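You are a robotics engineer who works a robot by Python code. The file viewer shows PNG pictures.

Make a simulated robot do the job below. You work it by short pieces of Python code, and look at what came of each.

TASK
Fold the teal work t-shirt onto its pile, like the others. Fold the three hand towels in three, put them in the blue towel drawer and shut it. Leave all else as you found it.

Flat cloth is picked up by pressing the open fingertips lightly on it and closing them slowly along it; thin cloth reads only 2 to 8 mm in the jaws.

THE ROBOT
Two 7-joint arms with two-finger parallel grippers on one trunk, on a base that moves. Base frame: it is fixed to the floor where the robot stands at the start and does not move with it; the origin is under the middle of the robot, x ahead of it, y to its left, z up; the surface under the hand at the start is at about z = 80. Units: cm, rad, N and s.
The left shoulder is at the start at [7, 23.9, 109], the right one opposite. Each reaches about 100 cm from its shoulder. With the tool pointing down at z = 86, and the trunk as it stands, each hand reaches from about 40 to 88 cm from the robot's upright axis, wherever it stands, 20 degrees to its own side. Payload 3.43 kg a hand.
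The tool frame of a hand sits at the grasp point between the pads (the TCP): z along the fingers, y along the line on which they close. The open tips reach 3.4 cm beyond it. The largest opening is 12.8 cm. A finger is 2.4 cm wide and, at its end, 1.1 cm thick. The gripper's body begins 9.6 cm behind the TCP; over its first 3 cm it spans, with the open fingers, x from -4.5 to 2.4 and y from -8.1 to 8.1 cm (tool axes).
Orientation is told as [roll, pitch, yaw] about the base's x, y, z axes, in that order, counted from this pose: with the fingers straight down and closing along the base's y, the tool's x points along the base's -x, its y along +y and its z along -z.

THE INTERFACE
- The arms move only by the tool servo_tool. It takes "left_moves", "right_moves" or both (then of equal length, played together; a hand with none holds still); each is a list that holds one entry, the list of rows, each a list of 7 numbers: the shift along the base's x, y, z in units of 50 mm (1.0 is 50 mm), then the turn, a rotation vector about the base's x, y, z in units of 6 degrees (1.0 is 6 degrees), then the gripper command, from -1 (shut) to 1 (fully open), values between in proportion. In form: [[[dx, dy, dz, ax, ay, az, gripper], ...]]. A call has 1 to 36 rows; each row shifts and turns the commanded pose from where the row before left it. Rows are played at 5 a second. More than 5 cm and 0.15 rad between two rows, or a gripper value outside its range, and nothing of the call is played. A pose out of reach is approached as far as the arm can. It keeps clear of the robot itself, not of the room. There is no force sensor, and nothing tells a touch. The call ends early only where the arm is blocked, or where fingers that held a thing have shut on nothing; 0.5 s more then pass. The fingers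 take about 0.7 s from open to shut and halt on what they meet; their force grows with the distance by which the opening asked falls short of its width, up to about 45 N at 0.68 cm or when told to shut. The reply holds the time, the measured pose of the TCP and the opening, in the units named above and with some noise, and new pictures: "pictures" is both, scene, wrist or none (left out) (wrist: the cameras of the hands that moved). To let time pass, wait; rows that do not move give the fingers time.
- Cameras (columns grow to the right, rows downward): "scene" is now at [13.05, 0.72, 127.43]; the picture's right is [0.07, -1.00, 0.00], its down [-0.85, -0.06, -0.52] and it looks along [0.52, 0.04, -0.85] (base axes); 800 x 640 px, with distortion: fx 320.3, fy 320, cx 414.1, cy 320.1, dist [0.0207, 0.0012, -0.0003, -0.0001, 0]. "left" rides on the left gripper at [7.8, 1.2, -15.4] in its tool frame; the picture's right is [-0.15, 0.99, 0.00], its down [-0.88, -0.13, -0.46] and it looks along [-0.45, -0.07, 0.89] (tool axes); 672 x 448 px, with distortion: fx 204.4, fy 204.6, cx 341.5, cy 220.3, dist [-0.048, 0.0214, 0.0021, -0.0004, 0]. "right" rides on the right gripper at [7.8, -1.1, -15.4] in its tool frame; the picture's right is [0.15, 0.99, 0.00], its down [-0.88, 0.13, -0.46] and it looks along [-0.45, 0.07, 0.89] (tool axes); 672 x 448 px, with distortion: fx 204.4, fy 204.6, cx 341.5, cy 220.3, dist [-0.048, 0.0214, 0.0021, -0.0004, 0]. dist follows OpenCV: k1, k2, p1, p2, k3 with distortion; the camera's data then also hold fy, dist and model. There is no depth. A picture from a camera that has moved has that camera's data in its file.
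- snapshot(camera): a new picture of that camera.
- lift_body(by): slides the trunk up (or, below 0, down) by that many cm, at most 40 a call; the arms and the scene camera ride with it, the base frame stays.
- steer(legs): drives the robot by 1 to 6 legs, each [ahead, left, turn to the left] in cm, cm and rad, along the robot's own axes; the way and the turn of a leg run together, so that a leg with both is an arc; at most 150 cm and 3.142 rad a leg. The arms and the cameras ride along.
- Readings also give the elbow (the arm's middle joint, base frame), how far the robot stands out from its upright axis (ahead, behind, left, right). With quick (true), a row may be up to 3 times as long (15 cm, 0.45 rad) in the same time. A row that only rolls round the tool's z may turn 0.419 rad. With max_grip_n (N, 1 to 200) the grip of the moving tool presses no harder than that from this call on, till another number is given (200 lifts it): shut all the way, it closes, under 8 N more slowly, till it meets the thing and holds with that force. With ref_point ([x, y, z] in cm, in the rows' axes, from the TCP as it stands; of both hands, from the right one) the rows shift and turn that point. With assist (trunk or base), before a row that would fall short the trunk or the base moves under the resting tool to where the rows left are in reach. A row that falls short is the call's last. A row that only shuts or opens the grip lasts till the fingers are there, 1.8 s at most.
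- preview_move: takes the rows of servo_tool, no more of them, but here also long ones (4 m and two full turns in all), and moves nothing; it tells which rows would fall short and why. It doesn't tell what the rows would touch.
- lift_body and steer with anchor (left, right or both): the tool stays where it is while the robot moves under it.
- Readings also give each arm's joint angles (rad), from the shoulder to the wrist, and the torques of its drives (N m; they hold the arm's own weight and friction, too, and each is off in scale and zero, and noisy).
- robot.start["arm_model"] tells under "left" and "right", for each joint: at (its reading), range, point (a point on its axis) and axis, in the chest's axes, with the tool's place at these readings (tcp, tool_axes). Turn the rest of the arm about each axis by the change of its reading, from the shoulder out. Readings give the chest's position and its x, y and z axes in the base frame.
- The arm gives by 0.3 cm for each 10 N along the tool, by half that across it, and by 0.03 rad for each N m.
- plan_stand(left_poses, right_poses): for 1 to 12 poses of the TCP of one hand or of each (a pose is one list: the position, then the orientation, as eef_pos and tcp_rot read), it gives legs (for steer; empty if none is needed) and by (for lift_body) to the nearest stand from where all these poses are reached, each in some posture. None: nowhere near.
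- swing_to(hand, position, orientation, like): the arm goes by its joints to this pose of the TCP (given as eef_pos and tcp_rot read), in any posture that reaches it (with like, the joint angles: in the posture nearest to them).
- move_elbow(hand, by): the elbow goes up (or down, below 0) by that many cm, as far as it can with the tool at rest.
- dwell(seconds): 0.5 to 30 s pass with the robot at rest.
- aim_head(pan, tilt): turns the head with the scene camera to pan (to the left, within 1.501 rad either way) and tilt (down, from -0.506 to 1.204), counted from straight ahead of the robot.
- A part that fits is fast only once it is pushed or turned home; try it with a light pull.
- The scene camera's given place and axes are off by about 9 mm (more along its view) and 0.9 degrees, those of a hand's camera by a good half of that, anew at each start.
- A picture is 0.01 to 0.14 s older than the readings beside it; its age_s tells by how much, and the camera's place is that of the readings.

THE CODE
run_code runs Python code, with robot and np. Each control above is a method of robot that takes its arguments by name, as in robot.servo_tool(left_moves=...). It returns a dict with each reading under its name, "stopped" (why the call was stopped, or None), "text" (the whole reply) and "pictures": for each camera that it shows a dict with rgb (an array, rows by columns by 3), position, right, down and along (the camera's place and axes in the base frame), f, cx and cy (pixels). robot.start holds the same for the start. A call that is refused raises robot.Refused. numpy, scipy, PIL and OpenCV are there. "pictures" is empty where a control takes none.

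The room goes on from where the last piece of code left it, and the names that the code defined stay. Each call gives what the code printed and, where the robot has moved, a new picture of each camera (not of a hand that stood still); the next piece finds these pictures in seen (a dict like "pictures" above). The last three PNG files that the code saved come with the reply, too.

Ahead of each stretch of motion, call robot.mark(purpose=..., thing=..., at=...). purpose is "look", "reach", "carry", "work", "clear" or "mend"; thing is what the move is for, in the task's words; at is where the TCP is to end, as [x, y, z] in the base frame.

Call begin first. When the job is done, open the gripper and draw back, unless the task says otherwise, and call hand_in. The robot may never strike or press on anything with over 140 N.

Request:
begin()

```text
The code runs in /workdir/runs/start0.
time: 0.0
left_eef_pos: [52.55, 41.74, 97.31]
left_tcp_rot: [0.0, 0.002, 0.0]
left_finger_gap: 12.8
left_joint angles: [1.374, 1.105, -0.956, 1.916, 1.634, -2.011, 0.798]
left_joint torques: [20.81, 3.96, 6.82, 1.06, 0.1, -0.16, -0.03]
left_elbow: [28.6, 61.0, 106.6]
right_eef_pos: [68.58, -4.88, 103.18]
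right_tcp_rot: [-0.002, 0.002, 0.0]
right_finger_gap: 12.8
right_joint angles: [1.738, 0.234, -1.344, 1.232, -1.503, 1.873, -2.115]
right_joint torques: [41.19, 1.67, 7.54, 1.85, -0.51, -0.03, -0.17]
right_elbow: [48.7, -30.8, 116.8]
trunk travel left (down, up): [-57.0, 37.0]
robot x, y, heading: [-0.07, -0.26, 0.003]
stands out: [74.0, 30.0, 70.0, 39.0]
chest position: [0.47, 0.16, 109.0]
chest axes: [[1.0, 0.0, -0.0043], [0.0, 1.0, -0.0015], [0.0043, 0.0015, 1.0]]
head pan, tilt: [0.072, 1.019]
at 0 s; pictures: scene, right, left
```

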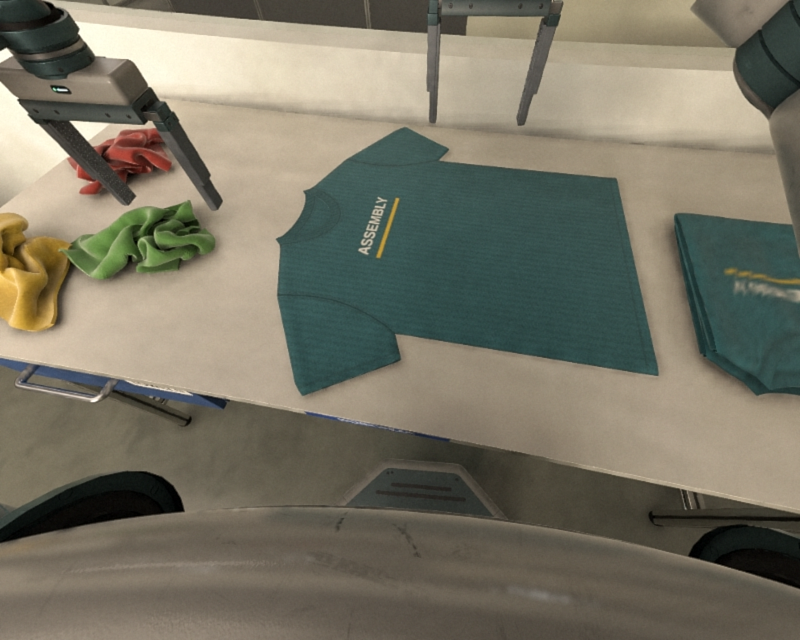

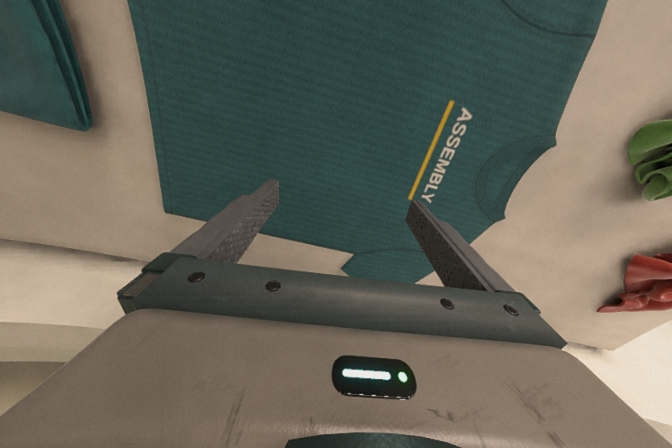

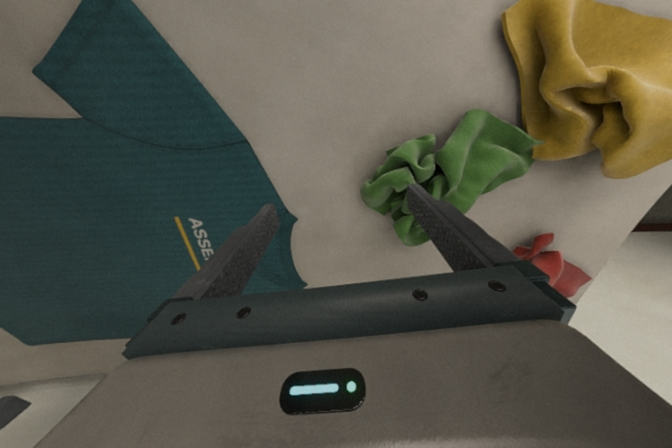

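```python
import numpy as np, cv2, pickle, json
from PIL import Image
print({k:v for k,v in robot.start.items() if k not in('pictures','text')})
P0=robot.start['pictures']
for k,v in P0.items(): print(k,{a:b for a,b in v.items() if a!='rgb'})
def save(p,name,scale=1.0,crop=None):
    im=p['rgb'] if isinstance(p,dict) else p
    if crop: im=im[crop[1]:crop[3],crop[0]:crop[2]]
    if scale!=1: im=cv2.resize(im,None,fx=scale,fy=scale,interpolation=cv2.INTER_CUBIC)
    Image.fromarray(im).save(name)
robot.mark(purpose='look',thing='pile of t-shirts',at=[68.58,-4.88,103.18])
r=robot.aim_head(pan=-0.75,tilt=0.85); SR=r['pictures']['scene']; save(SR,'a.png',1.5)
robot.mark(purpose='look',thing='hand towels and blue towel drawer',at=[52.55,41.74,97.31])
r=robot.aim_head(pan=0.75,tilt=0.85); SL=r['pictures']['scene']; save(SL,'b.png',1.5)
```

```text
{'stopped': None, 'time': 0.0, 'left_eef_pos': [52.55, 41.74, 97.31], 'left_tcp_rot': [0.0, 0.002, 0.0], 'left_finger_gap': 12.8, 'left_joint angles': [1.374, 1.105, -0.956, 1.916, 1.634, -2.011, 0.798], 'left_joint torques': [20.81, 3.96, 6.82, 1.06, 0.1, -0.16, -0.03], 'left_elbow': [28.6, 61.0, 106.6], 'right_eef_pos': [68.58, -4.88, 103.18], 'right_tcp_rot': [-0.002, 0.002, 0.0], 'right_finger_gap': 12.8, 'right_joint angles': [1.738, 0.234, -1.344, 1.232, -1.503, 1.873, -2.115], 'right_joint torques': [41.19, 1.67, 7.54, 1.85, -0.51, -0.03, -0.17], 'right_elbow': [48.7, -30.8, 116.8], 'trunk travel left (down, up)': [-57.0, 37.0], 'robot x, y, heading': [-0.07, -0.26, 0.003], 'stands out': [74.0, 30.0, 70.0, 39.0], 'chest position': [0.47, 0.16, 109.0], 'chest axes': [[1.0, 0.0, -0.0043], [0.0, 1.0, -0.0015], [0.0043, 0.0015, 1.0]], 'head pan, tilt': [0.072, 1.019], 'arm_model': {'left': {'at': [1.37357, 1.10549, -0.95574, 1.91672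, 1.6345, -2.01097, 0.79727], 'range': [[-1.15192, 2.96706], [-0.40143, 2.56563], [-2.56563, 2.56563], [0.03491, 2.51327], [-2.86234, 2.86234], [-2.00713, 2.00713], [-3.00197, 3.00197]], 'point': [[6.53, 16.16, 0.09], [6.53, 23.78, 0.1], [12.19, 35.27, -0.99], [28.09, 60.87, -2.14], [37.13, 56.23, 2.7], [51.52, 41.39, 12.52], [51.57, 41.4, 7.02]], 'axis': [[0.0, -1.0, -0.0015], [0.1918, -0.0015, 0.9814], [-0.4404, -0.8938, 0.0847], [0.3494, -0.2575, -0.9009], [-0.6288, 0.6484, -0.4292], [-0.7155, -0.6986, -0.0072], [-0.0076, -0.0025, 1.0]], 'slides': [False, False, False, False, False, False, False], 'tcp': [51.7, 41.45, -11.08], 'tool_axes': [[-1.0, 0.0001, -0.0076], [0.0001, 1.0, 0.0025], [0.0076, 0.0025, -1.0]]}, 'right': {'at': [1.73817, 0.23387, -1.34338, 1.2315, -1.50343, 1.87309, -2.11464], 'range': [[-1.15192, 2.96706], [-0.40143, 2.56563], [-2.56563, 2.56563], [0.03491, 2.51327], [-2.86234, 2.86234], [-2.00713, 2.00713], [-3.00197, 3.00197]], 'point': [[6.53, -16.49, 0.04], [6.53, -24.11, 0.03], [18.85, -27.09, 2.16], [48.19, -30.96, 7.99], [56.24, -23.91, 11.47], [67.52, -5.23, 18.4], [67.56, -5.22, 12.9]], 'axis': [[0.0, -1.0, -0.0015], [0.1709, 0.0015, -0.9853], [0.9585, -0.2321, 0.1659], [-0.218, -0.2207, 0.9507], [0.4925, 0.8161, 0.3024], [-0.8553, 0.5181, -0.0051], [0.0069, 0.0016, -1.0]], 'slides': [False, False, False, False, False, False, False], 'tcp': [67.68, -5.19, -5.2], 'tool_axes': [[-1.0, 0.0007, -0.0069], [0.0007, 1.0, 0.0016], [0.0069, 0.0016, -1.0]]}}}
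scene {'position': array([ 13.05,   0.72, 127.43]), 'right': array([ 0.0709, -0.9975,  0.0012]), 'down': array([-0.8516, -0.0611, -0.5206]), 'along': array([ 0.5194,  0.0359, -0.8538]), 'f': 320.3, 'cx': 414.1, 'cy': 320.1, 'fy': 320.0, 'dist': array([ 0.0207,  0.0012, -0.0003, -0.0001,  0.    ]), 'model': 'radial', 'age_s': 0.03}
right {'position': array([ 61.02,  -6.14, 118.53]), 'right': array([-0.1456,  0.9893, -0.0012]), 'down': array([0.8815, 0.1303, 0.4538]), 'along': array([ 0.4491,  0.0651, -0.8911]), 'f': 204.4, 'cx': 341.5, 'cy': 220.3, 'fy': 204.6, 'dist': array([-0.048 ,  0.0214,  0.0021, -0.0004,  0.    ]), 'model': 'radial', 'age_s': 0.035}
left {'position': array([ 44.82,  42.94, 112.69]), 'right': array([ 1.467e-01,  9.892e-01, -8.000e-04]), 'down': array([ 0.8811, -0.1303,  0.4545]), 'along': array([ 0.4495, -0.0674, -0.8907]), 'f': 204.4, 'cx': 341.5, 'cy': 220.3, 'fy': 204.6, 'dist': array([-0.048 ,  0.0214,  0.0021, -0.0004,  0.    ]), 'model': 'radial', 'age_s': 0.037}
at 4 s; pictures: scene, a.png, b.png
```

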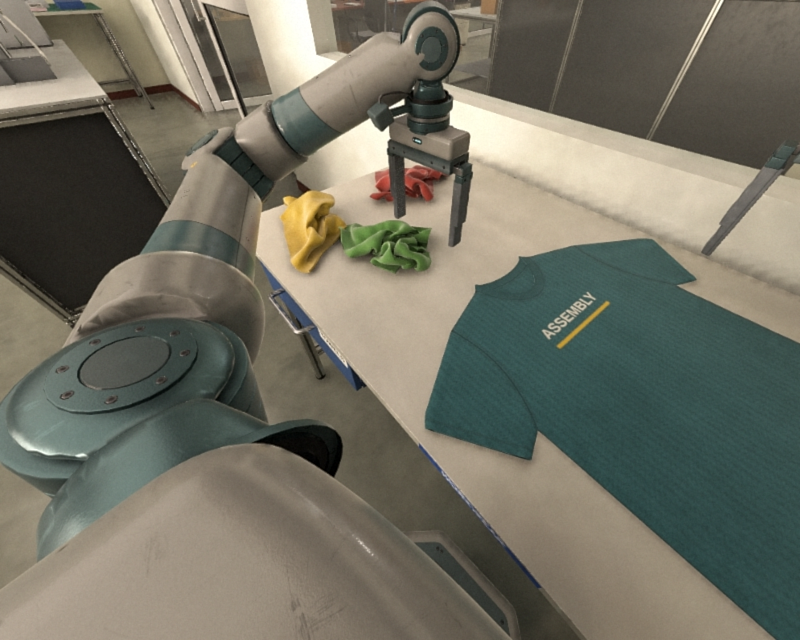

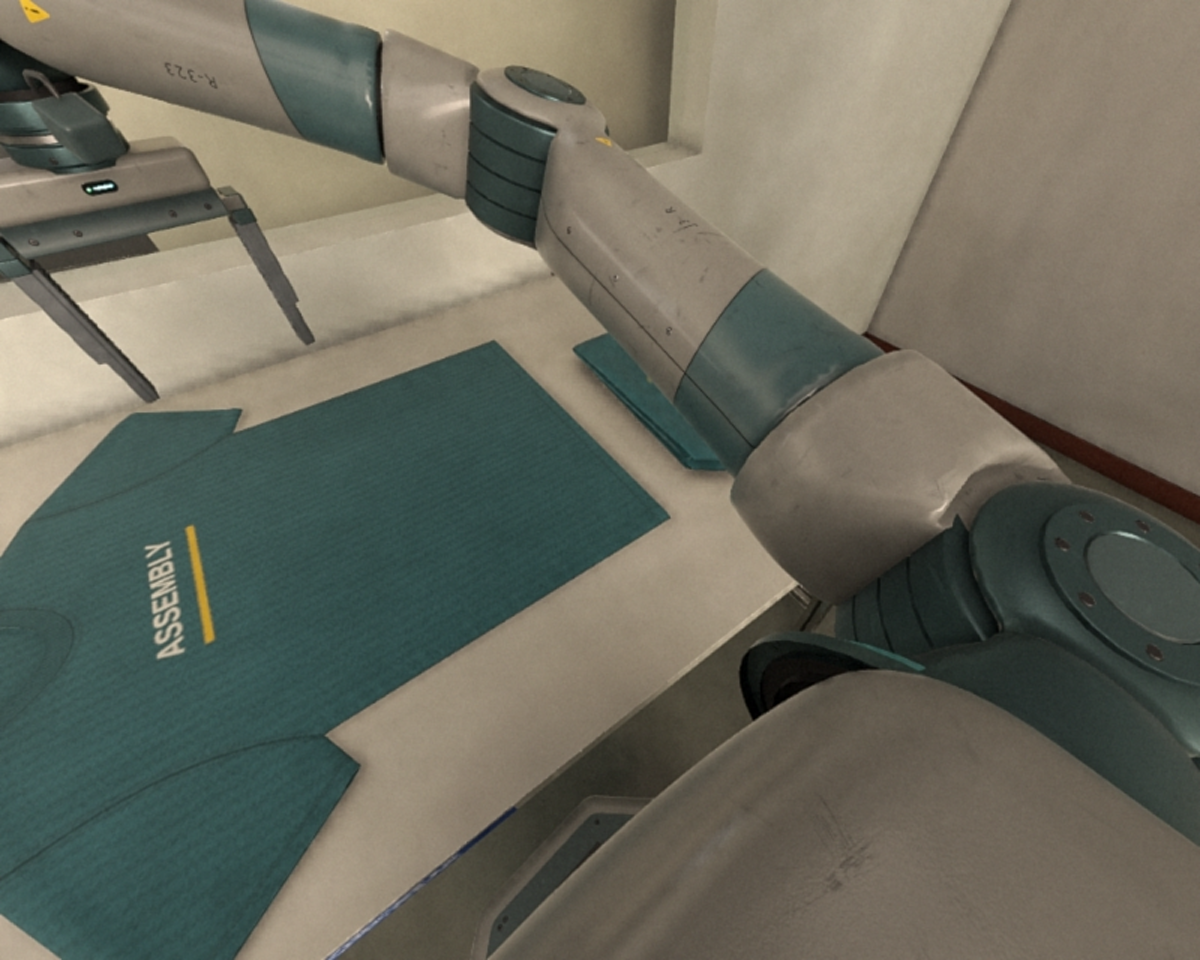

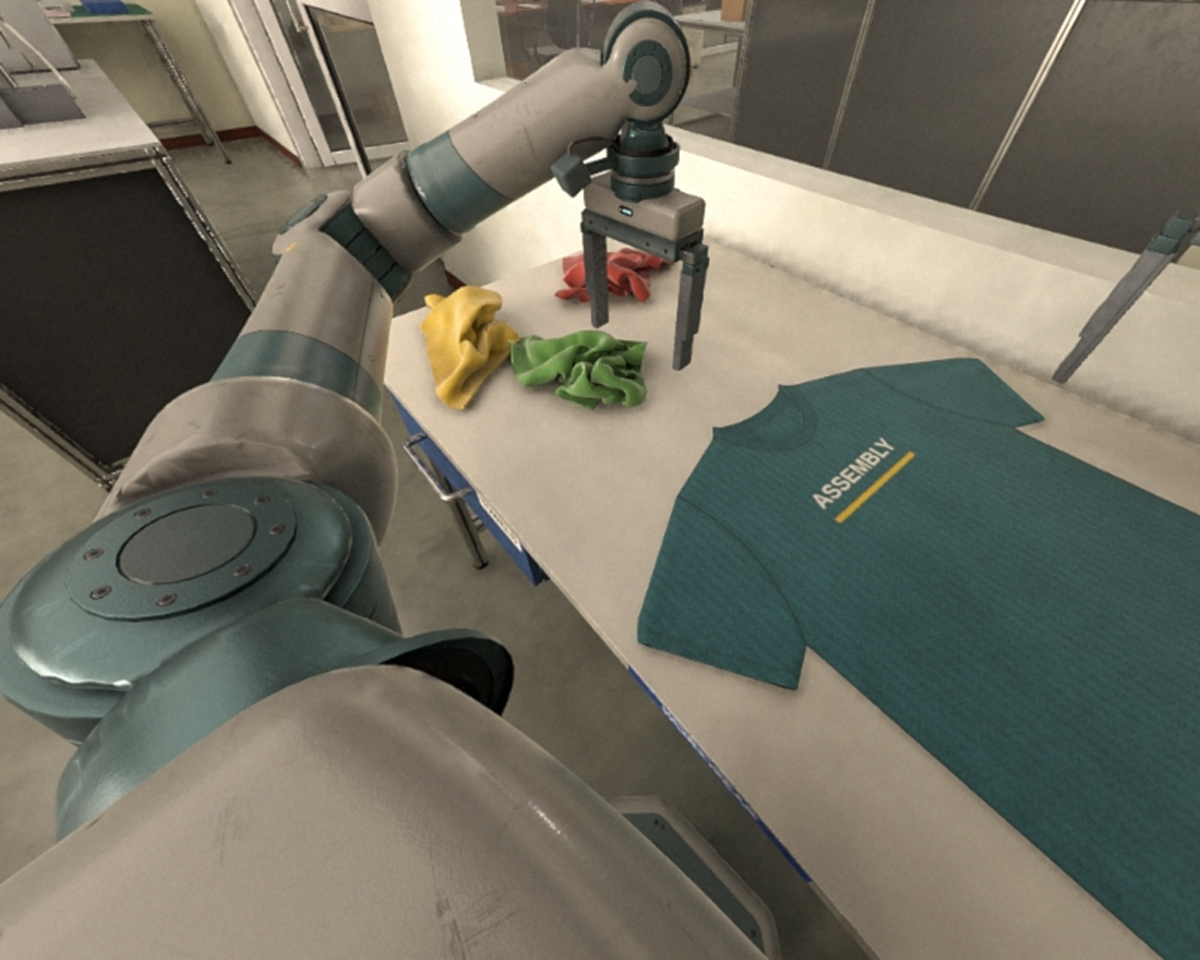

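```python
def KD(p): return np.array([[p['f'],0,p['cx']],[0,p.get('fy',p['f']),p['cy']],[0,0,1.]]), np.array(p['dist'],float)
def Rc(p): return np.array([p['right'],p['down'],p['along']],float)
def ray(p,u,v):
    K,D=KD(p); q=cv2.undistortPointsIter(np.array([[[u,v]]],float),K,D,None,None,(3,50,1e-9))[0,0]
    d=Rc(p).T@np.array([q[0],q[1],1.]); return np.array(p['position'],float), d/np.linalg.norm(d)
def hit(p,u,v,z=80.):
    o,d=ray(p,u,v); return o+d*(z-o[2])/d[2]
def proj(p,X):
    X=np.atleast_2d(np.array(X,float)); K,D=KD(p); c=(X-p['position'])@Rc(p).T
    x=c[:,0]/c[:,2]; y=c[:,1]/c[:,2]; r2=x*x+y*y
    f=1+D[0]*r2+D[1]*r2**2+D[4]*r2**3
    xd=x*f+2*D[2]*x*y+D[3]*(r2+2*x*x); yd=y*f+D[2]*(r2+2*y*y)+2*D[3]*x*y
    uv=np.stack([K[0,0]*xd+K[0,2],K[1,1]*yd+K[1,2]],1); uv[c[:,2]<=0.1]=-1e4
    return uv
def tri(obs):
    A=np.zeros((3,3));b=np.zeros(3); rs=[ray(*o) for o in obs]
    for o,d in rs: M=np.eye(3)-np.outer(d,d);A+=M;b+=M@o
    X=np.linalg.solve(A,b); return X,[round(float(np.linalg.norm(np.cross(X-o,d))),2) for o,d in rs]
def ortho(p,x0,x1,y0,y1,z=80.,s=8,grid=10,name=None,gain=1.0):
    xs=np.arange(x1,x0,-1/s); ys=np.arange(y1,y0,-1/s)
    Y,X=np.meshgrid(ys,xs); uv=proj(p,np.stack([X.ravel(),Y.ravel(),np.full(X.size,z)],1)).astype(np.float32)
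    im=cv2.remap(p['rgb'],uv[:,0].reshape(X.shape),uv[:,1].reshape(X.shape),cv2.INTER_CUBIC)
    if gain!=1: im=np.clip(im.astype(float)*gain,0,255).astype(np.uint8)
    if grid:
        ov=im.copy()
        for x in np.arange(np.ceil(x0/grid)*grid,x1,grid): cv2.line(ov,(0,int((x1-x)*s)),(im.shape[1],int((x1-x)*s)),(255,255,255),1)
        for y in np.arange(np.ceil(y0/grid)*grid,y1,grid): cv2.line(ov,(int((y1-y)*s),0),(int((y1-y)*s),im.shape[0]),(255,255,255),1)
        im=cv2.addWeighted(ov,0.3,im,0.7,0)
        for x in np.arange(np.ceil(x0/grid)*grid,x1,grid): cv2.putText(im,'%g'%x,(2,int((x1-x)*s)-2),0,0.45,(255,0,0),1)
        for y in np.arange(np.ceil(y0/grid)*grid,y1,grid): cv2.putText(im,'%g'%y,(int((y1-y)*s)+2,12),0,0.45,(255,0,0),1)
    if name: Image.fromarray(im).save(name)
    return im
S0=P0['scene']
ortho(S0,10,110,-80,95,s=7,name='a.png')
ortho(P0['right'],10,110,-80,95,s=7,name='b.png')
ortho(P0['left'],10,110,-80,95,s=7,name='c.png')
```

```text
at 4 s; pictures: a.png, b.png, c.png
```

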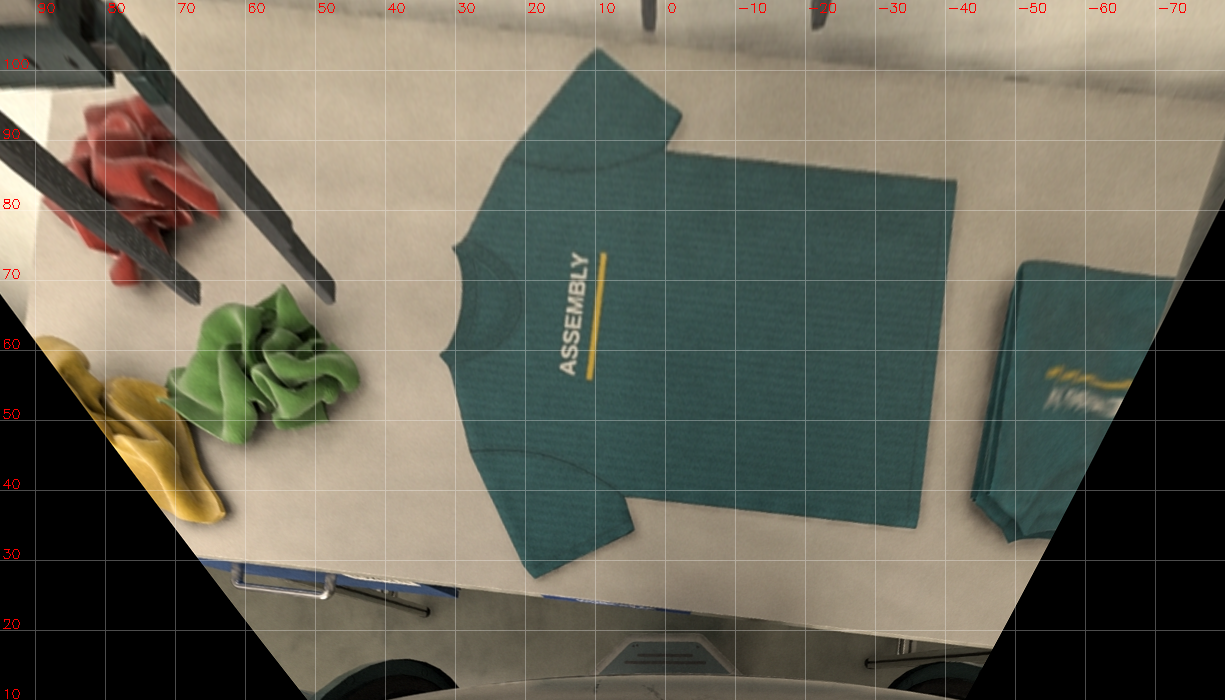

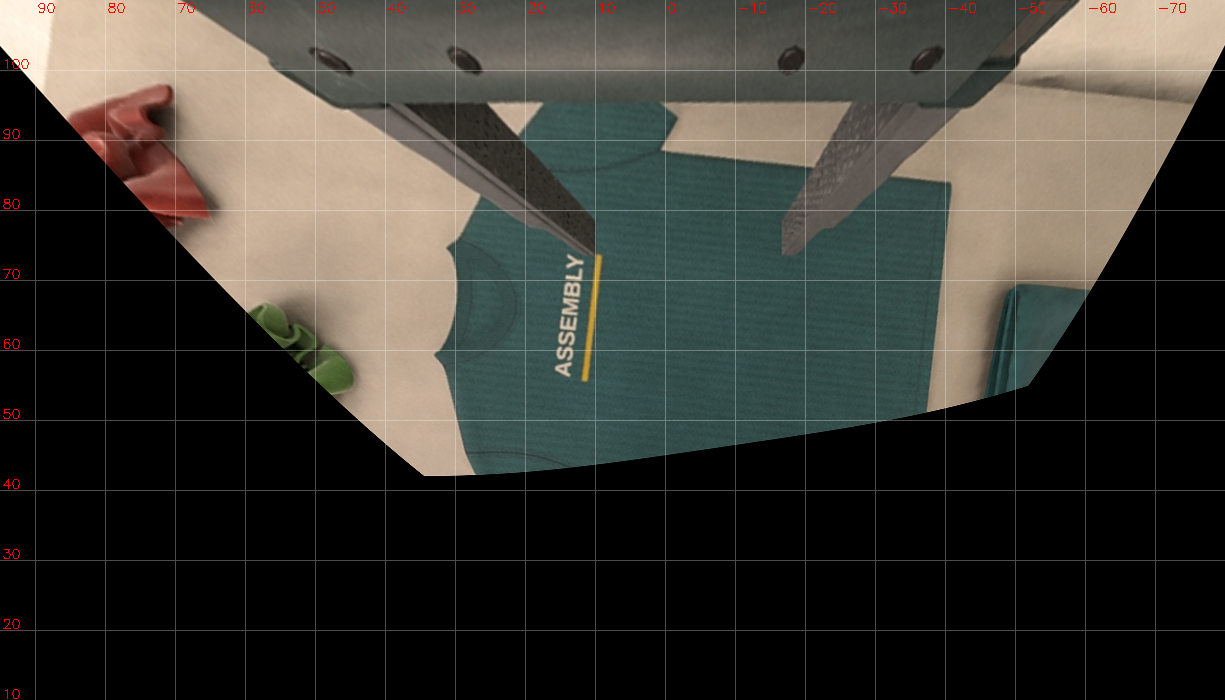

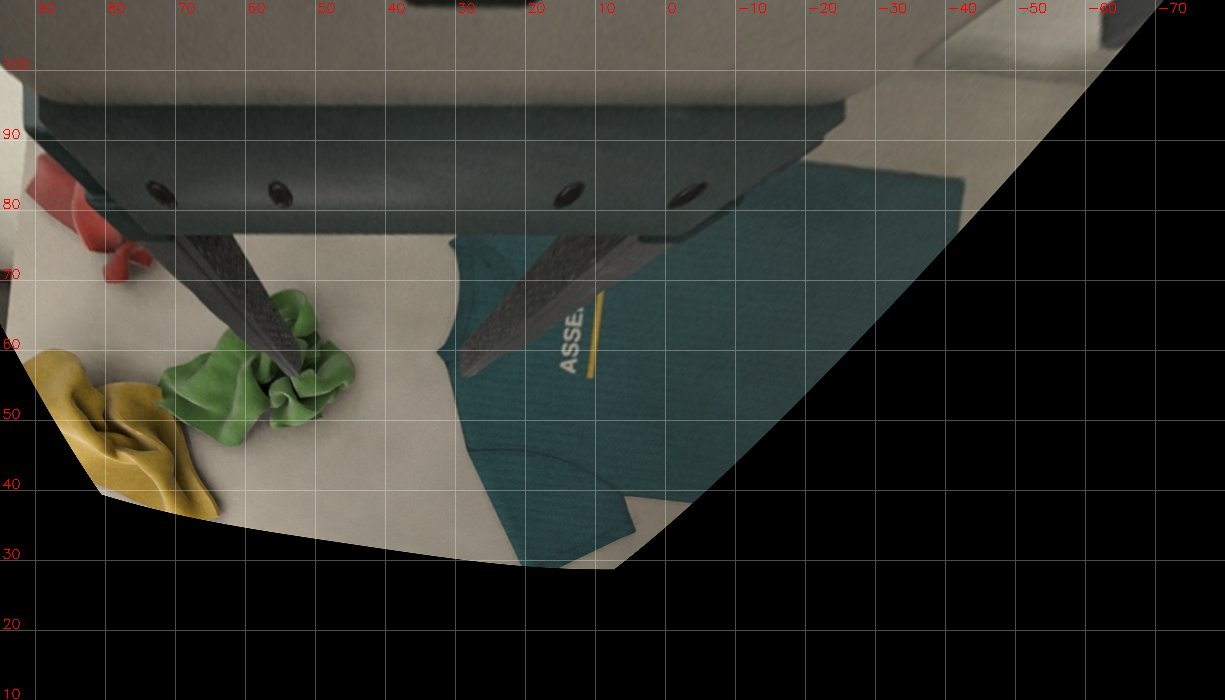

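```python
robot.mark(purpose='look',thing='pile of t-shirts',at=[68.58,-4.88,103.18])
r=robot.aim_head(pan=-0.12,tilt=1.1); S1=r['pictures']['scene']; print(S1['position'])
save(S1,'a.png',4,(560,130,800,400))
save(S0,'b.png',5,(250,150,450,290))
ortho(S1,15,95,-95,-30,z=84,s=12,name='c.png',gain=1.4)
```

```text
[ 12.39  -0.63 126.85]
at 5 s; pictures: scene, a.png, b.png, c.png
```

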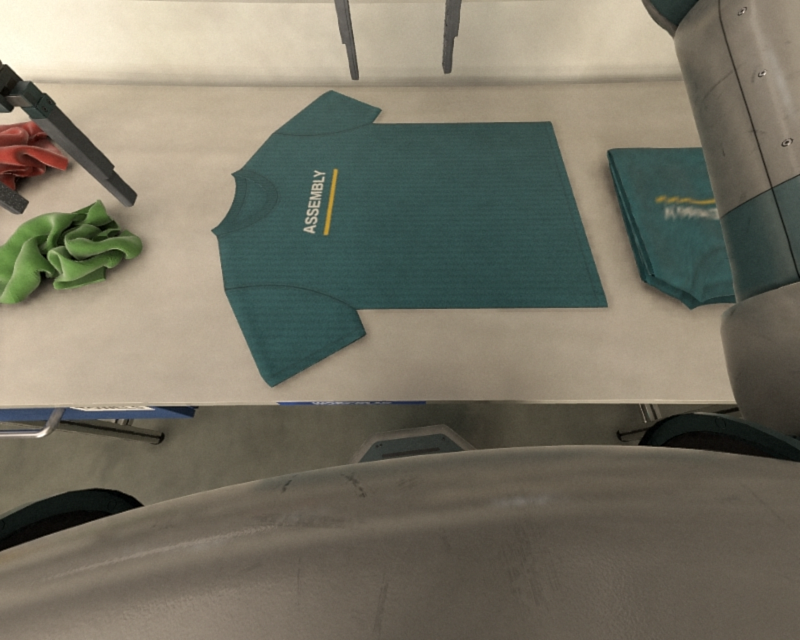

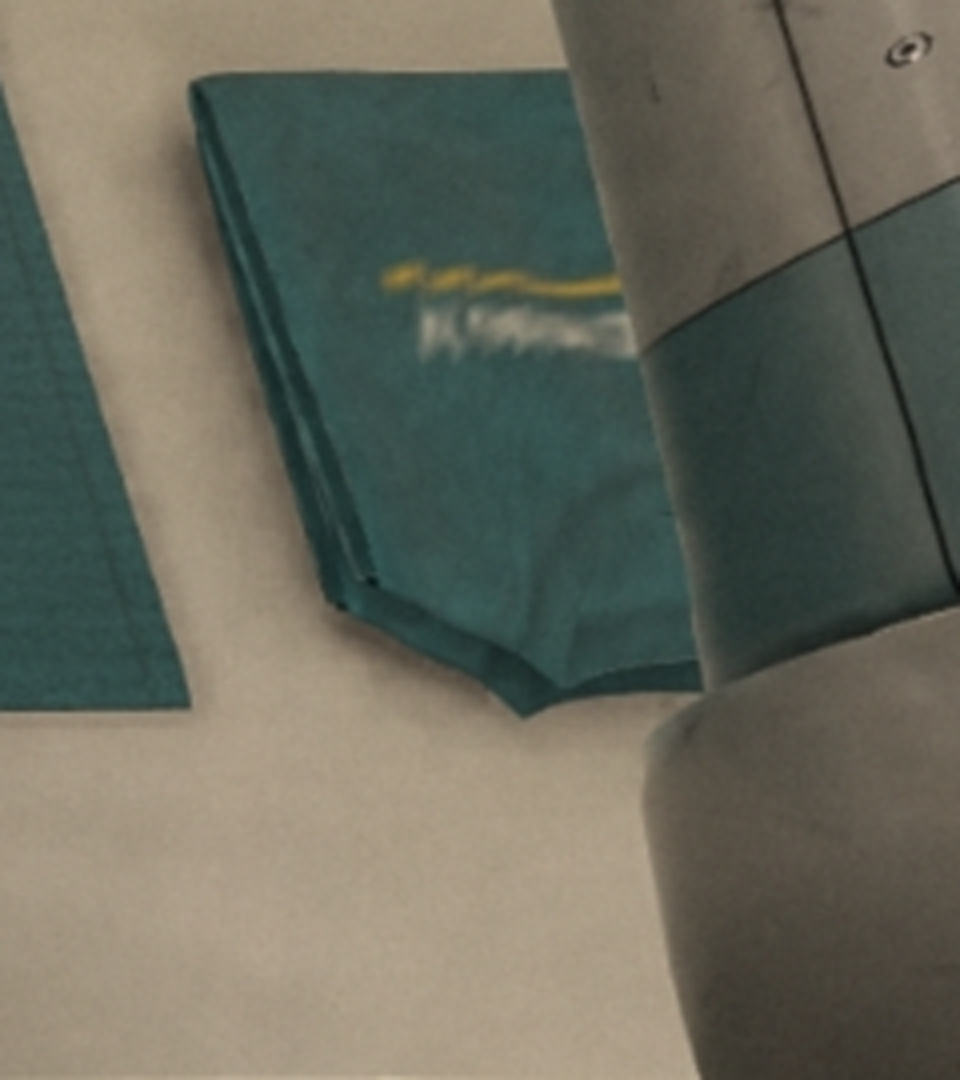

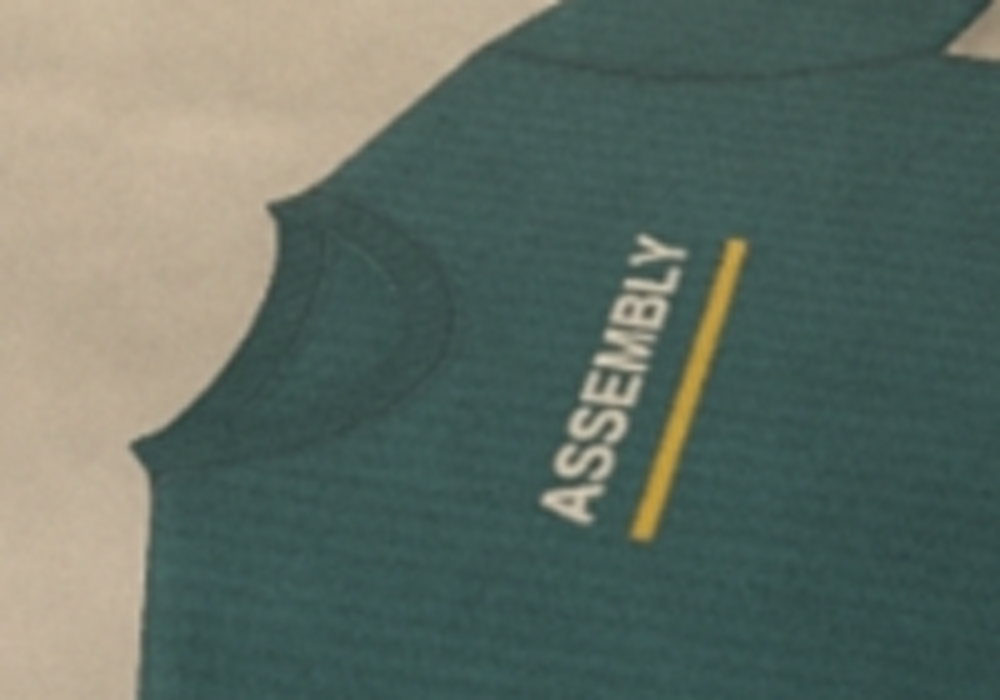

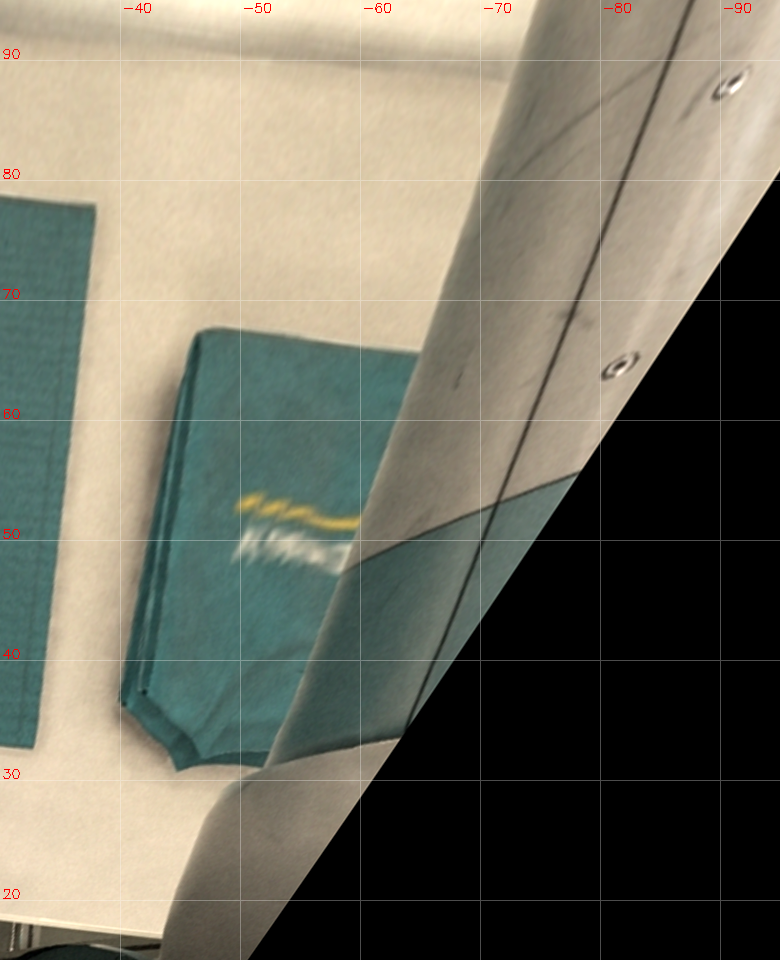

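```python
import time
from scipy.spatial.transform import Rotation as Rot, Slerp
from scipy.interpolate import PchipInterpolator, CubicSpline
np.set_printoptions(precision=2,suppress=True,linewidth=150)
R0=np.diag([-1.,1.,-1.])
def toolR(rel): return rel.as_matrix()@R0
def tips(r,h):
    p=np.array(r[h+'_eef_pos']); R=toolR(Rot.from_euler('xyz',r[h+'_tcp_rot'])); g=r[h+'_finger_gap']/2
    return np.array([p+R@np.array([sx*1.2,sy*(g+t),3.4]) for sy in(-1,1) for sx in(-1,1) for t in (0,1.1)])
def overlay(p,pts,scale=3,crop=None,name='a.png'):
    im=p['rgb']; c=crop or (0,0,im.shape[1],im.shape[0])
    im=cv2.resize(im[c[1]:c[3],c[0]:c[2]],None,fx=scale,fy=scale,interpolation=cv2.INTER_CUBIC)
    for u,v in proj(p,pts): cv2.circle(im,(int((u+.5-c[0])*scale),int((v+.5-c[1])*scale)),2,(255,0,0),-1)
    Image.fromarray(im).save(name); return im
st=robot.start
overlay(S0,np.vstack([tips(st,'left'),tips(st,'right')]),2.5,(80,60,580,260),'a.png')
overlay(P0['right'],tips(st,'right'),4,(220,140,480,260),'b.png')
overlay(P0['left'],tips(st,'left'),4,(220,140,480,260),'c.png')
print(tri([(S0,378.5,257.5),(P0['right'],451,101),(P0['left'],176.5,217.5)]))
print(tri([(S0,277,239),(P0['right'],556,145),(P0['left'],298,219)]))
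print(tri([(S0,616,178.5),(P0['right'],165,212)]))
print(tri([(S0,400,360),(P0['left'],33,72)]))
print('pile',tri([(S0,677,213.5),(P0['right'],83,130)]))
```

```text
(array([55.92, 11.02, 80.21]), [0.39, 0.33, 0.29])
(array([59.63, 32.61, 79.95]), [0.54, 0.42, 0.33])
(array([ 84.28, -41.54,  79.56]), [0.35, 0.35])
(array([34.19,  4.44, 80.06]), [0.0, 0.0])
pile (array([ 68.84, -47.98,  82.7 ]), [0.3, 0.3])
at 5 s; pictures: a.png, b.png, c.png
```

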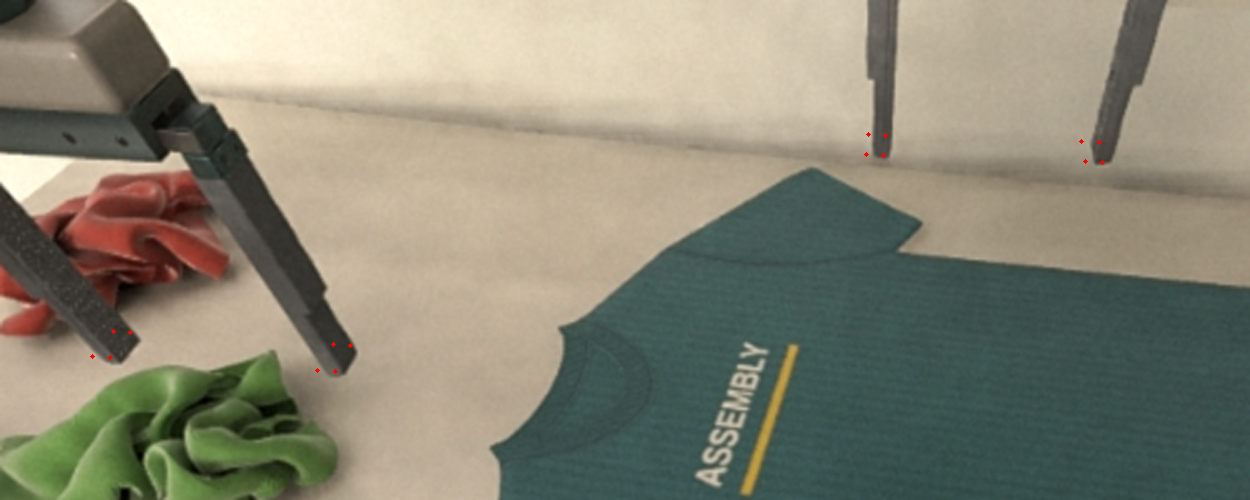

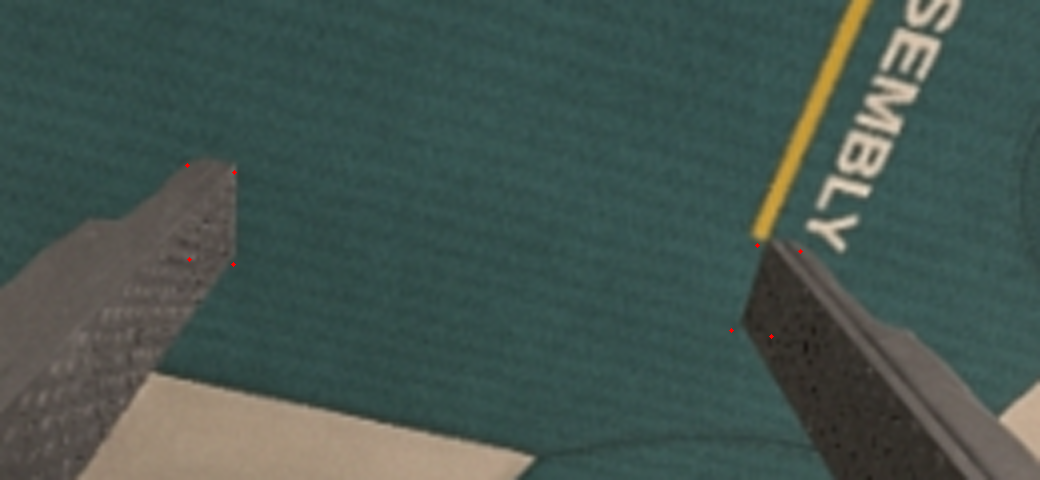

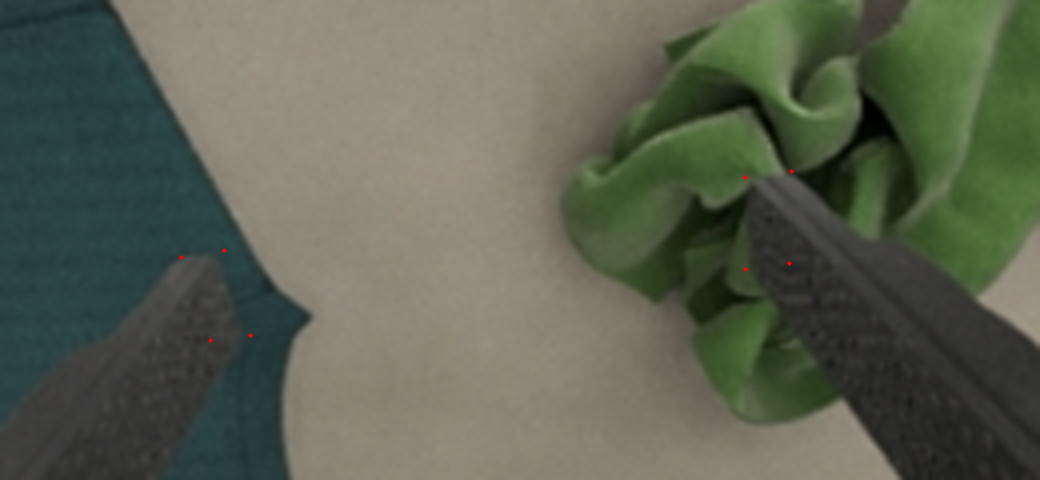

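```python
from scipy.optimize import least_squares
TH=np.radians(-6.1); U=np.array([np.cos(TH),np.sin(TH),0]); V=np.array([-np.sin(TH),np.cos(TH),0]); Z=np.array([0,0,1.])
def W(u,v,z): return U*u+V*v+Z*z
def T(p): p=np.array(p,float); return np.stack([p@U,p@V,p@Z],-1)
RT=Rot.from_euler('z',TH)
def ori(yaw=0,tilt=0,tdir=0):
    """yaw (deg, table frame); fingers leaned by tilt deg so that they point toward direction tdir (deg, table frame)"""
    a=np.radians(tdir); ax=np.array([np.sin(a),-np.cos(a),0.])
    return RT*Rot.from_rotvec(ax*np.radians(tilt))*Rot.from_euler('z',yaw,degrees=True)
def zax(R): return toolR(R)[:,2]
def orthoT(p,u0,u1,v0,v1,z=80.,s=8,grid=10,name=None,gain=1.0,marks=None):
    q=dict(p); M=np.array([U,V,Z])
    for k in('position','right','down','along'): q[k]=M@np.array(p[k])
    im=ortho(q,u0,u1,v0,v1,z,s,grid,None,gain)
    if marks is not None:
        for m in marks: cv2.circle(im,(int((v1-m[1])*s),int((u1-m[0])*s)),3,(255,0,255),-1)
    if name: Image.fromarray(im).save(name)
    return im
def hitT(p,u,v,z=80.): return T(hit(p,u,v,z))
HANDS=('left','right')
LAST=dict(robot.start); CMD={}; GR={'left':12.8,'right':12.8}
def sync(r,hs=HANDS):
    for h in hs: CMD[h]=(np.array(r[h+'_eef_pos'],float),Rot.from_euler('xyz',r[h+'_tcp_rot']))
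sync(LAST)
def tipT(r,h):
    R=Rot.from_euler('xyz',r[h+'_tcp_rot']); return T(np.array(r[h+'_eef_pos'])+3.4*zax(R))
def show(r=None):
    r=r or LAST
    print('t',r['time'],'stopped',r['stopped'],'base',r['robot x, y, heading'],'chest z',r['chest position'][2])
    for h in HANDS: print(' ',h,'tip',tipT(r,h),'err',np.array(r[h+'_eef_pos'])-CMD[h][0],'gap',r[h+'_finger_gap'],'q',r[h+'_joint angles'],'elb',T(r[h+'_elbow']))
def wp(u,v,z,R,g=None):
    """waypoint for the fingertip centre in table coordinates"""
    return (W(u,v,z),R,g)
def build(wps,speed=20.,rspeed=0.6,ease=True,smooth=True,start=None,gspeed=12.):
    hs=list(wps); n=len(wps[hs[0]]); P={};Rs={};G={}
    for h in hs:
        p0,r0=(start or CMD)[h][:2]; g0=GR[h] if not start else start[h][2]
        P[h]=[p0+3.4*zax(r0)];Rs[h]=[r0];G[h]=[g0]
        for p,R,g in wps[h]:
            P[h].append(P[h][-1] if p is None else np.array(p,float));Rs[h].append(Rs[h][-1] if R is None else R);G[h].append(G[h][-1] if g is None else g)
    sp=np.broadcast_to(speed,(n,))
    d=[max(1e-3,max(max(np.linalg.norm(P[h][i+1]-P[h][i])/sp[i],(Rs[h][i+1]*Rs[h][i].inv()).magnitude()/rspeed,abs(G[h][i+1]-G[h][i])/gspeed) for h in hs)) for i in range(n)]
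    t=np.r_[0,np.cumsum(d)]; Tt=t[-1]
    N=max(1,int(np.ceil(Tt/0.2)))+(2 if ease and Tt>0.3 else 0)
    while True:
        w=np.ones(N)
        if ease and N>=5: w[[0,-1]]=0.35; w[[1,-2]]=0.7
        s=np.r_[0,np.cumsum(w)]/w.sum()*Tt; s[-1]=Tt; out={};ok=True
        for h in hs:
            A=np.array(P[h]); pp=PchipInterpolator(t,A)(s) if smooth and n>1 else np.stack([np.interp(s,t,A[:,k]) for k in range(3)],1)
            RR=Slerp(t,Rot.concatenate(Rs[h]))(s); gg=np.interp(s,t,G[h])
            pp=pp-3.4*(RR.as_matrix()@R0)[:,:,2]
            dp=np.diff(pp,axis=0); dr=(RR[1:]*RR[:-1].inv()).as_rotvec()
            if np.linalg.norm(dp,axis=1).max()>4.9 or np.linalg.norm(dr,axis=1).max()>0.147: ok=False
            out[h]=dict(rows=np.c_[dp/5,dr/np.radians(6),np.clip(gg[1:]/6.4-1,-1,1)],p=pp,R=RR,g=gg)
        if ok: return out
        N+=1
def play(out,pictures='none',**kw):
    global LAST
    hs=list(out); N=len(out[hs[0]]['rows']); k=int(np.ceil(N/36)); cuts=np.linspace(0,N,k+1).round().astype(int)
    for a,b in zip(cuts[:-1],cuts[1:]):
        args={h+'_moves':[out[h]['rows'][a:b].tolist()] for h in hs}
        r=robot.servo_tool(**args,**({'pictures':pictures} if b==N and pictures!='none' else {}),**kw); LAST=r
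        for h in hs: CMD[h]=(out[h]['p'][b],out[h]['R'][b]); GR[h]=out[h]['g'][b]
        if r['stopped']:
            print('STOPPED',r['stopped']); print(r['text'][:600]); show(r); sync(r,hs); raise RuntimeError('stopped')
    return r
def go(left=None,right=None,pictures='none',kw={},**b):
    w={h:x for h,x in(('left',left),('right',right)) if x}
    return play(build(w,**b),pictures,**kw)
def mark(purpose,thing,w):
    p=w[0]-3.4*zax(w[1]) if isinstance(w,tuple) else w
    robot.mark(purpose=purpose,thing=thing,at=[round(float(x),1) for x in p])
def prev(**wps):
    args={}
    for h,ws in wps.items():
        p,R=CMD[h]; rows=[]
        for q,Q,g in ws:
            q=q-3.4*zax(Q); rows.append(list((q-p)/5)+list((Q*R.inv()).as_rotvec()/np.radians(6))+[GR[h]/6.4-1]); p,R=q,Q
        args[h+'_moves']=[[[float(x) for x in r] for r in rows]]
    r=robot.preview_move(**args); print(r['text'] if isinstance(r,dict) else r); return r
AM=robot.start['arm_model']
def fk(h,q):
    m=AM[h]; R=np.eye(3); t=np.zeros(3); pts=[]
    for i in range(7):
        a=np.array(m['axis'][i]); a=a/np.linalg.norm(a); c=np.array(m['point'][i]); pts.append(R@c+t)
        Ri=Rot.from_rotvec(a*(q[i]-m['at'][i])).as_matrix(); t=t+R@(c-Ri@c); R=R@Ri
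    return R@np.array(m['tcp'])+t, R@np.array(m['tool_axes']).T, np.array(pts)
def chest(r=None,dz=0,base=None):
    r=r or LAST
    if base is None: return np.array(r['chest position'])+[0,0,dz], np.array(r['chest axes']).T
    return W(base[0],base[1],base[3]), Rot.from_euler('z',np.radians(base[2])+TH).as_matrix()
def ik(h,w,q0,ch):
    c,C=ch; p=C.T@(w[0]-3.4*zax(w[1])-c); R=C.T@toolR(w[1]); rg=np.array(AM[h]['range']); q0=np.clip(q0,rg[:,0]+1e-3,rg[:,1]-1e-3)
    def f(q):
        a,B,_=fk(h,q); return np.r_[a-p,30*Rot.from_matrix(B@R.T).as_rotvec(),0.05*(q-q0)]
    s=least_squares(f,q0,bounds=(rg[:,0],rg[:,1]),max_nfev=60); return s.x,np.linalg.norm(s.fun[:6]),T(C@fk(h,s.x)[2][3]+c)
def check(h,ws,ch=None,q=None):
    ch=ch or chest(); q=np.array(LAST[h+'_joint angles']) if q is None else q
    for w in ws:
        q,e,el=ik(h,w,q,ch); print(h,T(w[0]),'err %.1f'%e,q,'elbow',el.round(0))
    return q
for nm,uv in dict(hemF=(616,178.5),hemN=(658,375),pitF=(438,161),pitN=(395.5,334),neckF=(304,191),neckN=(277,239),slF1=(405,127),slF2=(449,149),slN1=(303,395),slN2=(400,360)).items(): print(nm,hitT(S0,*uv))
for dz in (0,12,22):
  print('dz',dz)
  for h,v,y in(('left',33,-90),('right',-30,-90)):
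    check(h,[wp(70,v,95,ori(y/2)),wp(76.7,v,80,ori(y)),wp(78,v,110,ori(y,25)),wp(88,v,136,ori(y,55)),wp(60,v,105,ori(y,45)),wp(37,v,82,ori(y,30))],chest(dz=dz))
```

```text
hemF [ 87.93 -32.46  80.  ]
hemN [ 38.24 -31.92  80.  ]
pitF [87.76  9.47 80.  ]
pitN [38.11  9.76 80.  ]
neckF [70.89 37.94 80.  ]
neckN [55.49 38.05 80.  ]
slF1 [101.3  20.4  80. ]
slF2 [93.28  7.41 80.  ]
slN1 [25.33 21.34 80.  ]
slN2 [33.56  8.06 80.  ]
dz 0
left [70. 33. 95.] err 0.0 [ 1.58  0.5  -1.18  1.18  1.42 -1.94 -0.24] elbow [ 41.  47. 110.]
left [76.7 33.  80. ] err 0.0 [ 1.45  0.36 -1.3   0.82  1.33 -1.66 -1.24] elbow [ 44.  41. 105.]
left [ 78.  33. 110.] err 0.0 [ 1.76  0.5  -1.16  1.16  1.29 -1.72 -1.07] elbow [ 40.  46. 118.]
left [ 88.  33. 136.] err 0.0 [ 2.07  0.26 -1.15  0.59  1.17 -1.33 -1.37] elbow [ 40.  37. 130.]
left [ 60.  33. 105.] err 0.0 [ 1.7   1.   -1.24  2.23  1.19 -1.52 -0.48] elbow [ 26.  61. 113.]
left [37. 33. 82.] err 8.2 [ 0.94  1.25 -0.95  2.51  1.17 -1.48 -0.51] elbow [ 14.  66. 101.]
right [ 70. -30.  95.] err 0.0 [ 1.66  0.83 -1.36  1.43 -1.55  1.85 -1.63] elbow [ 44. -49. 112.]
right [ 76.7 -30.   80. ] err 0.0 [ 1.46  0.71 -1.4   1.17 -1.69  1.62 -1.02] elbow [ 46. -45. 106.]
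right [ 78. -30. 110.] err 0.0 [ 1.83  0.8  -1.27  1.41 -1.76  1.74 -0.9 ] elbow [ 43. -48. 118.]
right [ 88. -30. 136.] err 0.0 [ 2.1   0.59 -1.26  0.97 -1.98  1.45 -1.15] elbow [ 43. -41. 129.]
right [ 60. -30. 105.] err 0.0 [ 1.86  1.23 -1.37  2.38 -1.91  1.57 -0.35] elbow [ 30. -61. 115.]
right [ 37. -30.  82.] err 12.4 [-0.44  2.47 -0.35  2.51 -2.76  0.28  0.58] elbow [ 29. -49. 138.]
dz 12
left [70. 33. 95.] err 0.0 [ 1.41  0.54 -1.22  1.25  1.35 -1.77 -0.23] elbow [ 40.  48. 116.]
left [76.7 33.  80. ] err 0.0 [ 1.31  0.31 -1.33  0.71  1.29 -1.48 -1.3 ] elbow [ 44.  39. 111.]
left [ 78.  33. 110.] err 0.0 [ 1.56  0.57 -1.16  1.35  1.21 -1.6  -0.98] elbow [ 40.  49. 122.]
left [ 88.  33. 136.] err 0.0 [ 1.82  0.46 -1.1   1.08  1.05 -1.33 -1.11] elbow [ 41.  45. 132.]
left [ 60.  33. 105.] err 0.0 [ 1.36  1.03 -1.21  2.32  0.9  -1.45 -0.43] elbow [ 25.  62. 117.]
left [37. 33. 82.] err 4.7 [ 0.59  1.22 -1.16  2.51  0.54 -1.28 -0.37] elbow [ 11.  65. 107.]
right [ 70. -30.  95.] err 0.0 [ 1.48  0.86 -1.4   1.49 -1.64  1.67 -1.62] elbow [ 43. -50. 119.]
right [ 76.7 -30.   80. ] err 0.0 [ 1.29  0.68 -1.42  1.09 -1.75  1.45 -1.06] elbow [ 46. -44. 112.]
right [ 78. -30. 110.] err 0.0 [ 1.62  0.88 -1.27  1.57 -1.85  1.59 -0.82] elbow [ 42. -51. 123.]
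right [ 88. -30. 136.] err 0.0 [ 1.88  0.75 -1.21  1.33 -2.07  1.4  -0.96] elbow [ 44. -47. 132.]
right [ 60. -30. 105.] err 0.0 [ 1.51  1.28 -1.39  2.48 -2.24  1.45 -0.26] elbow [ 29. -61. 121.]
right [ 37. -30.  82.] err 8.4 [-0.21  1.34 -0.49  2.51 -2.7   1.12 -0.3 ] elbow [ 14. -64. 110.]
dz 22
left [70. 33. 95.] err 0.0 [ 1.29  0.53 -1.27  1.22  1.29 -1.62 -0.25] elbow [ 39.  47. 121.]
left [76.7 33.  80. ] err 0.0 [ 1.22  0.14 -1.32  0.3   1.27 -1.3  -1.52] elbow [ 44.  32. 117.]
left [ 78.  33. 110.] err 0.0 [ 1.34  0.57 -1.05  1.41  1.05 -1.56 -0.99] elbow [ 39.  49. 124.]
left [ 88.  33. 136.] err 0.0 [ 1.58  0.51 -0.97  1.29  0.88 -1.33 -1.04] elbow [ 41.  47. 133.]
left [ 60.  33. 105.] err 0.0 [ 0.99  1.   -1.08  2.3   0.64 -1.39 -0.48] elbow [ 23.  61. 118.]
left [37. 33. 82.] err 0.0 [ 0.46  1.15 -1.34  2.45  0.17 -1.26 -0.23] elbow [ 10.  63. 113.]
right [ 70. -30.  95.] err 0.0 [ 1.34  0.85 -1.44  1.46 -1.72  1.51 -1.64] elbow [ 43. -50. 124.]
right [ 76.7 -30.   80. ] err 0.0 [ 1.17  0.59 -1.43  0.91 -1.78  1.3  -1.14] elbow [ 46. -41. 117.]
right [ 78. -30. 110.] err 0.0 [ 1.44  0.91 -1.28  1.63 -1.95  1.46 -0.77] elbow [ 41. -52. 128.]
right [ 88. -30. 136.] err 0.0 [ 1.69  0.84 -1.19  1.52 -2.17  1.33 -0.84] elbow [ 43. -50. 136.]
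right [ 60. -30. 105.] err 0.0 [ 1.2   1.28 -1.41  2.46 -2.55  1.34 -0.18] elbow [ 28. -61. 126.]
right [ 37. -30.  82.] err 1.1 [-0.48  0.02  0.36  2.51 -2.86  1.54 -1.67] elbow [ -7. -27.  92.]
at 5 s; pictures: none, as the robot has not moved
```

```python
t0=time.time()
mark('reach','teal work t-shirt',wp(76.5,32,80,ori(-90)))
LAST=robot.lift_body(by=18,anchor='both'); show(); sync(LAST)
r=go(left=[wp(66,38,92,ori(-35),9)],right=[wp(69,-24,95,ori(-12),9)],pictures='both'); show()
S2=r['pictures']['scene']; R2=r['pictures']['right']
orthoT(R2,25,90,-85,-20,z=83,s=14,name='a.png',gain=1.4)
orthoT(S2,25,90,-85,-20,z=83,s=14,name='b.png',gain=1.4)
print(time.time()-t0)
```

```text
t 8.3 stopped None base [-0.07, -0.26, 0.003] chest z 126.79
  left tip [47.81 47.1  93.82] err [ 0.    0.02 -0.09] gap 12.8 q [1.066, 1.154, -1.079, 1.955, 1.395, -1.665, 0.744] elb [ 18.47  64.33 118.5 ]
  right tip [68.73  2.45 99.73] err [ 0.03  0.02 -0.05] gap 12.8 q [1.503, 0.281, -1.447, 1.353, -1.66, 1.658, -2.077] elb [ 52.2  -27.31 124.4 ]
t 11.9 stopped None base [-0.07, -0.26, 0.003] chest z 126.79
  left tip [65.93 37.87 92.2 ] err [-0.09 -0.11  0.2 ] gap 8.91 q [1.227, 0.684, -1.171, 1.412, 1.278, -1.691, -0.063] elb [ 35.1   52.73 116.2 ]
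  right tip [ 68.84 -24.17  95.13] err [-0.18 -0.15  0.13] gap 8.91 q [1.407, 0.799, -1.429, 1.576, -1.688, 1.59, -2.058] elb [ 44.15 -47.98 122.  ]
11.031785488128662
at 12 s; pictures: scene, right, left, a.png, b.png
```

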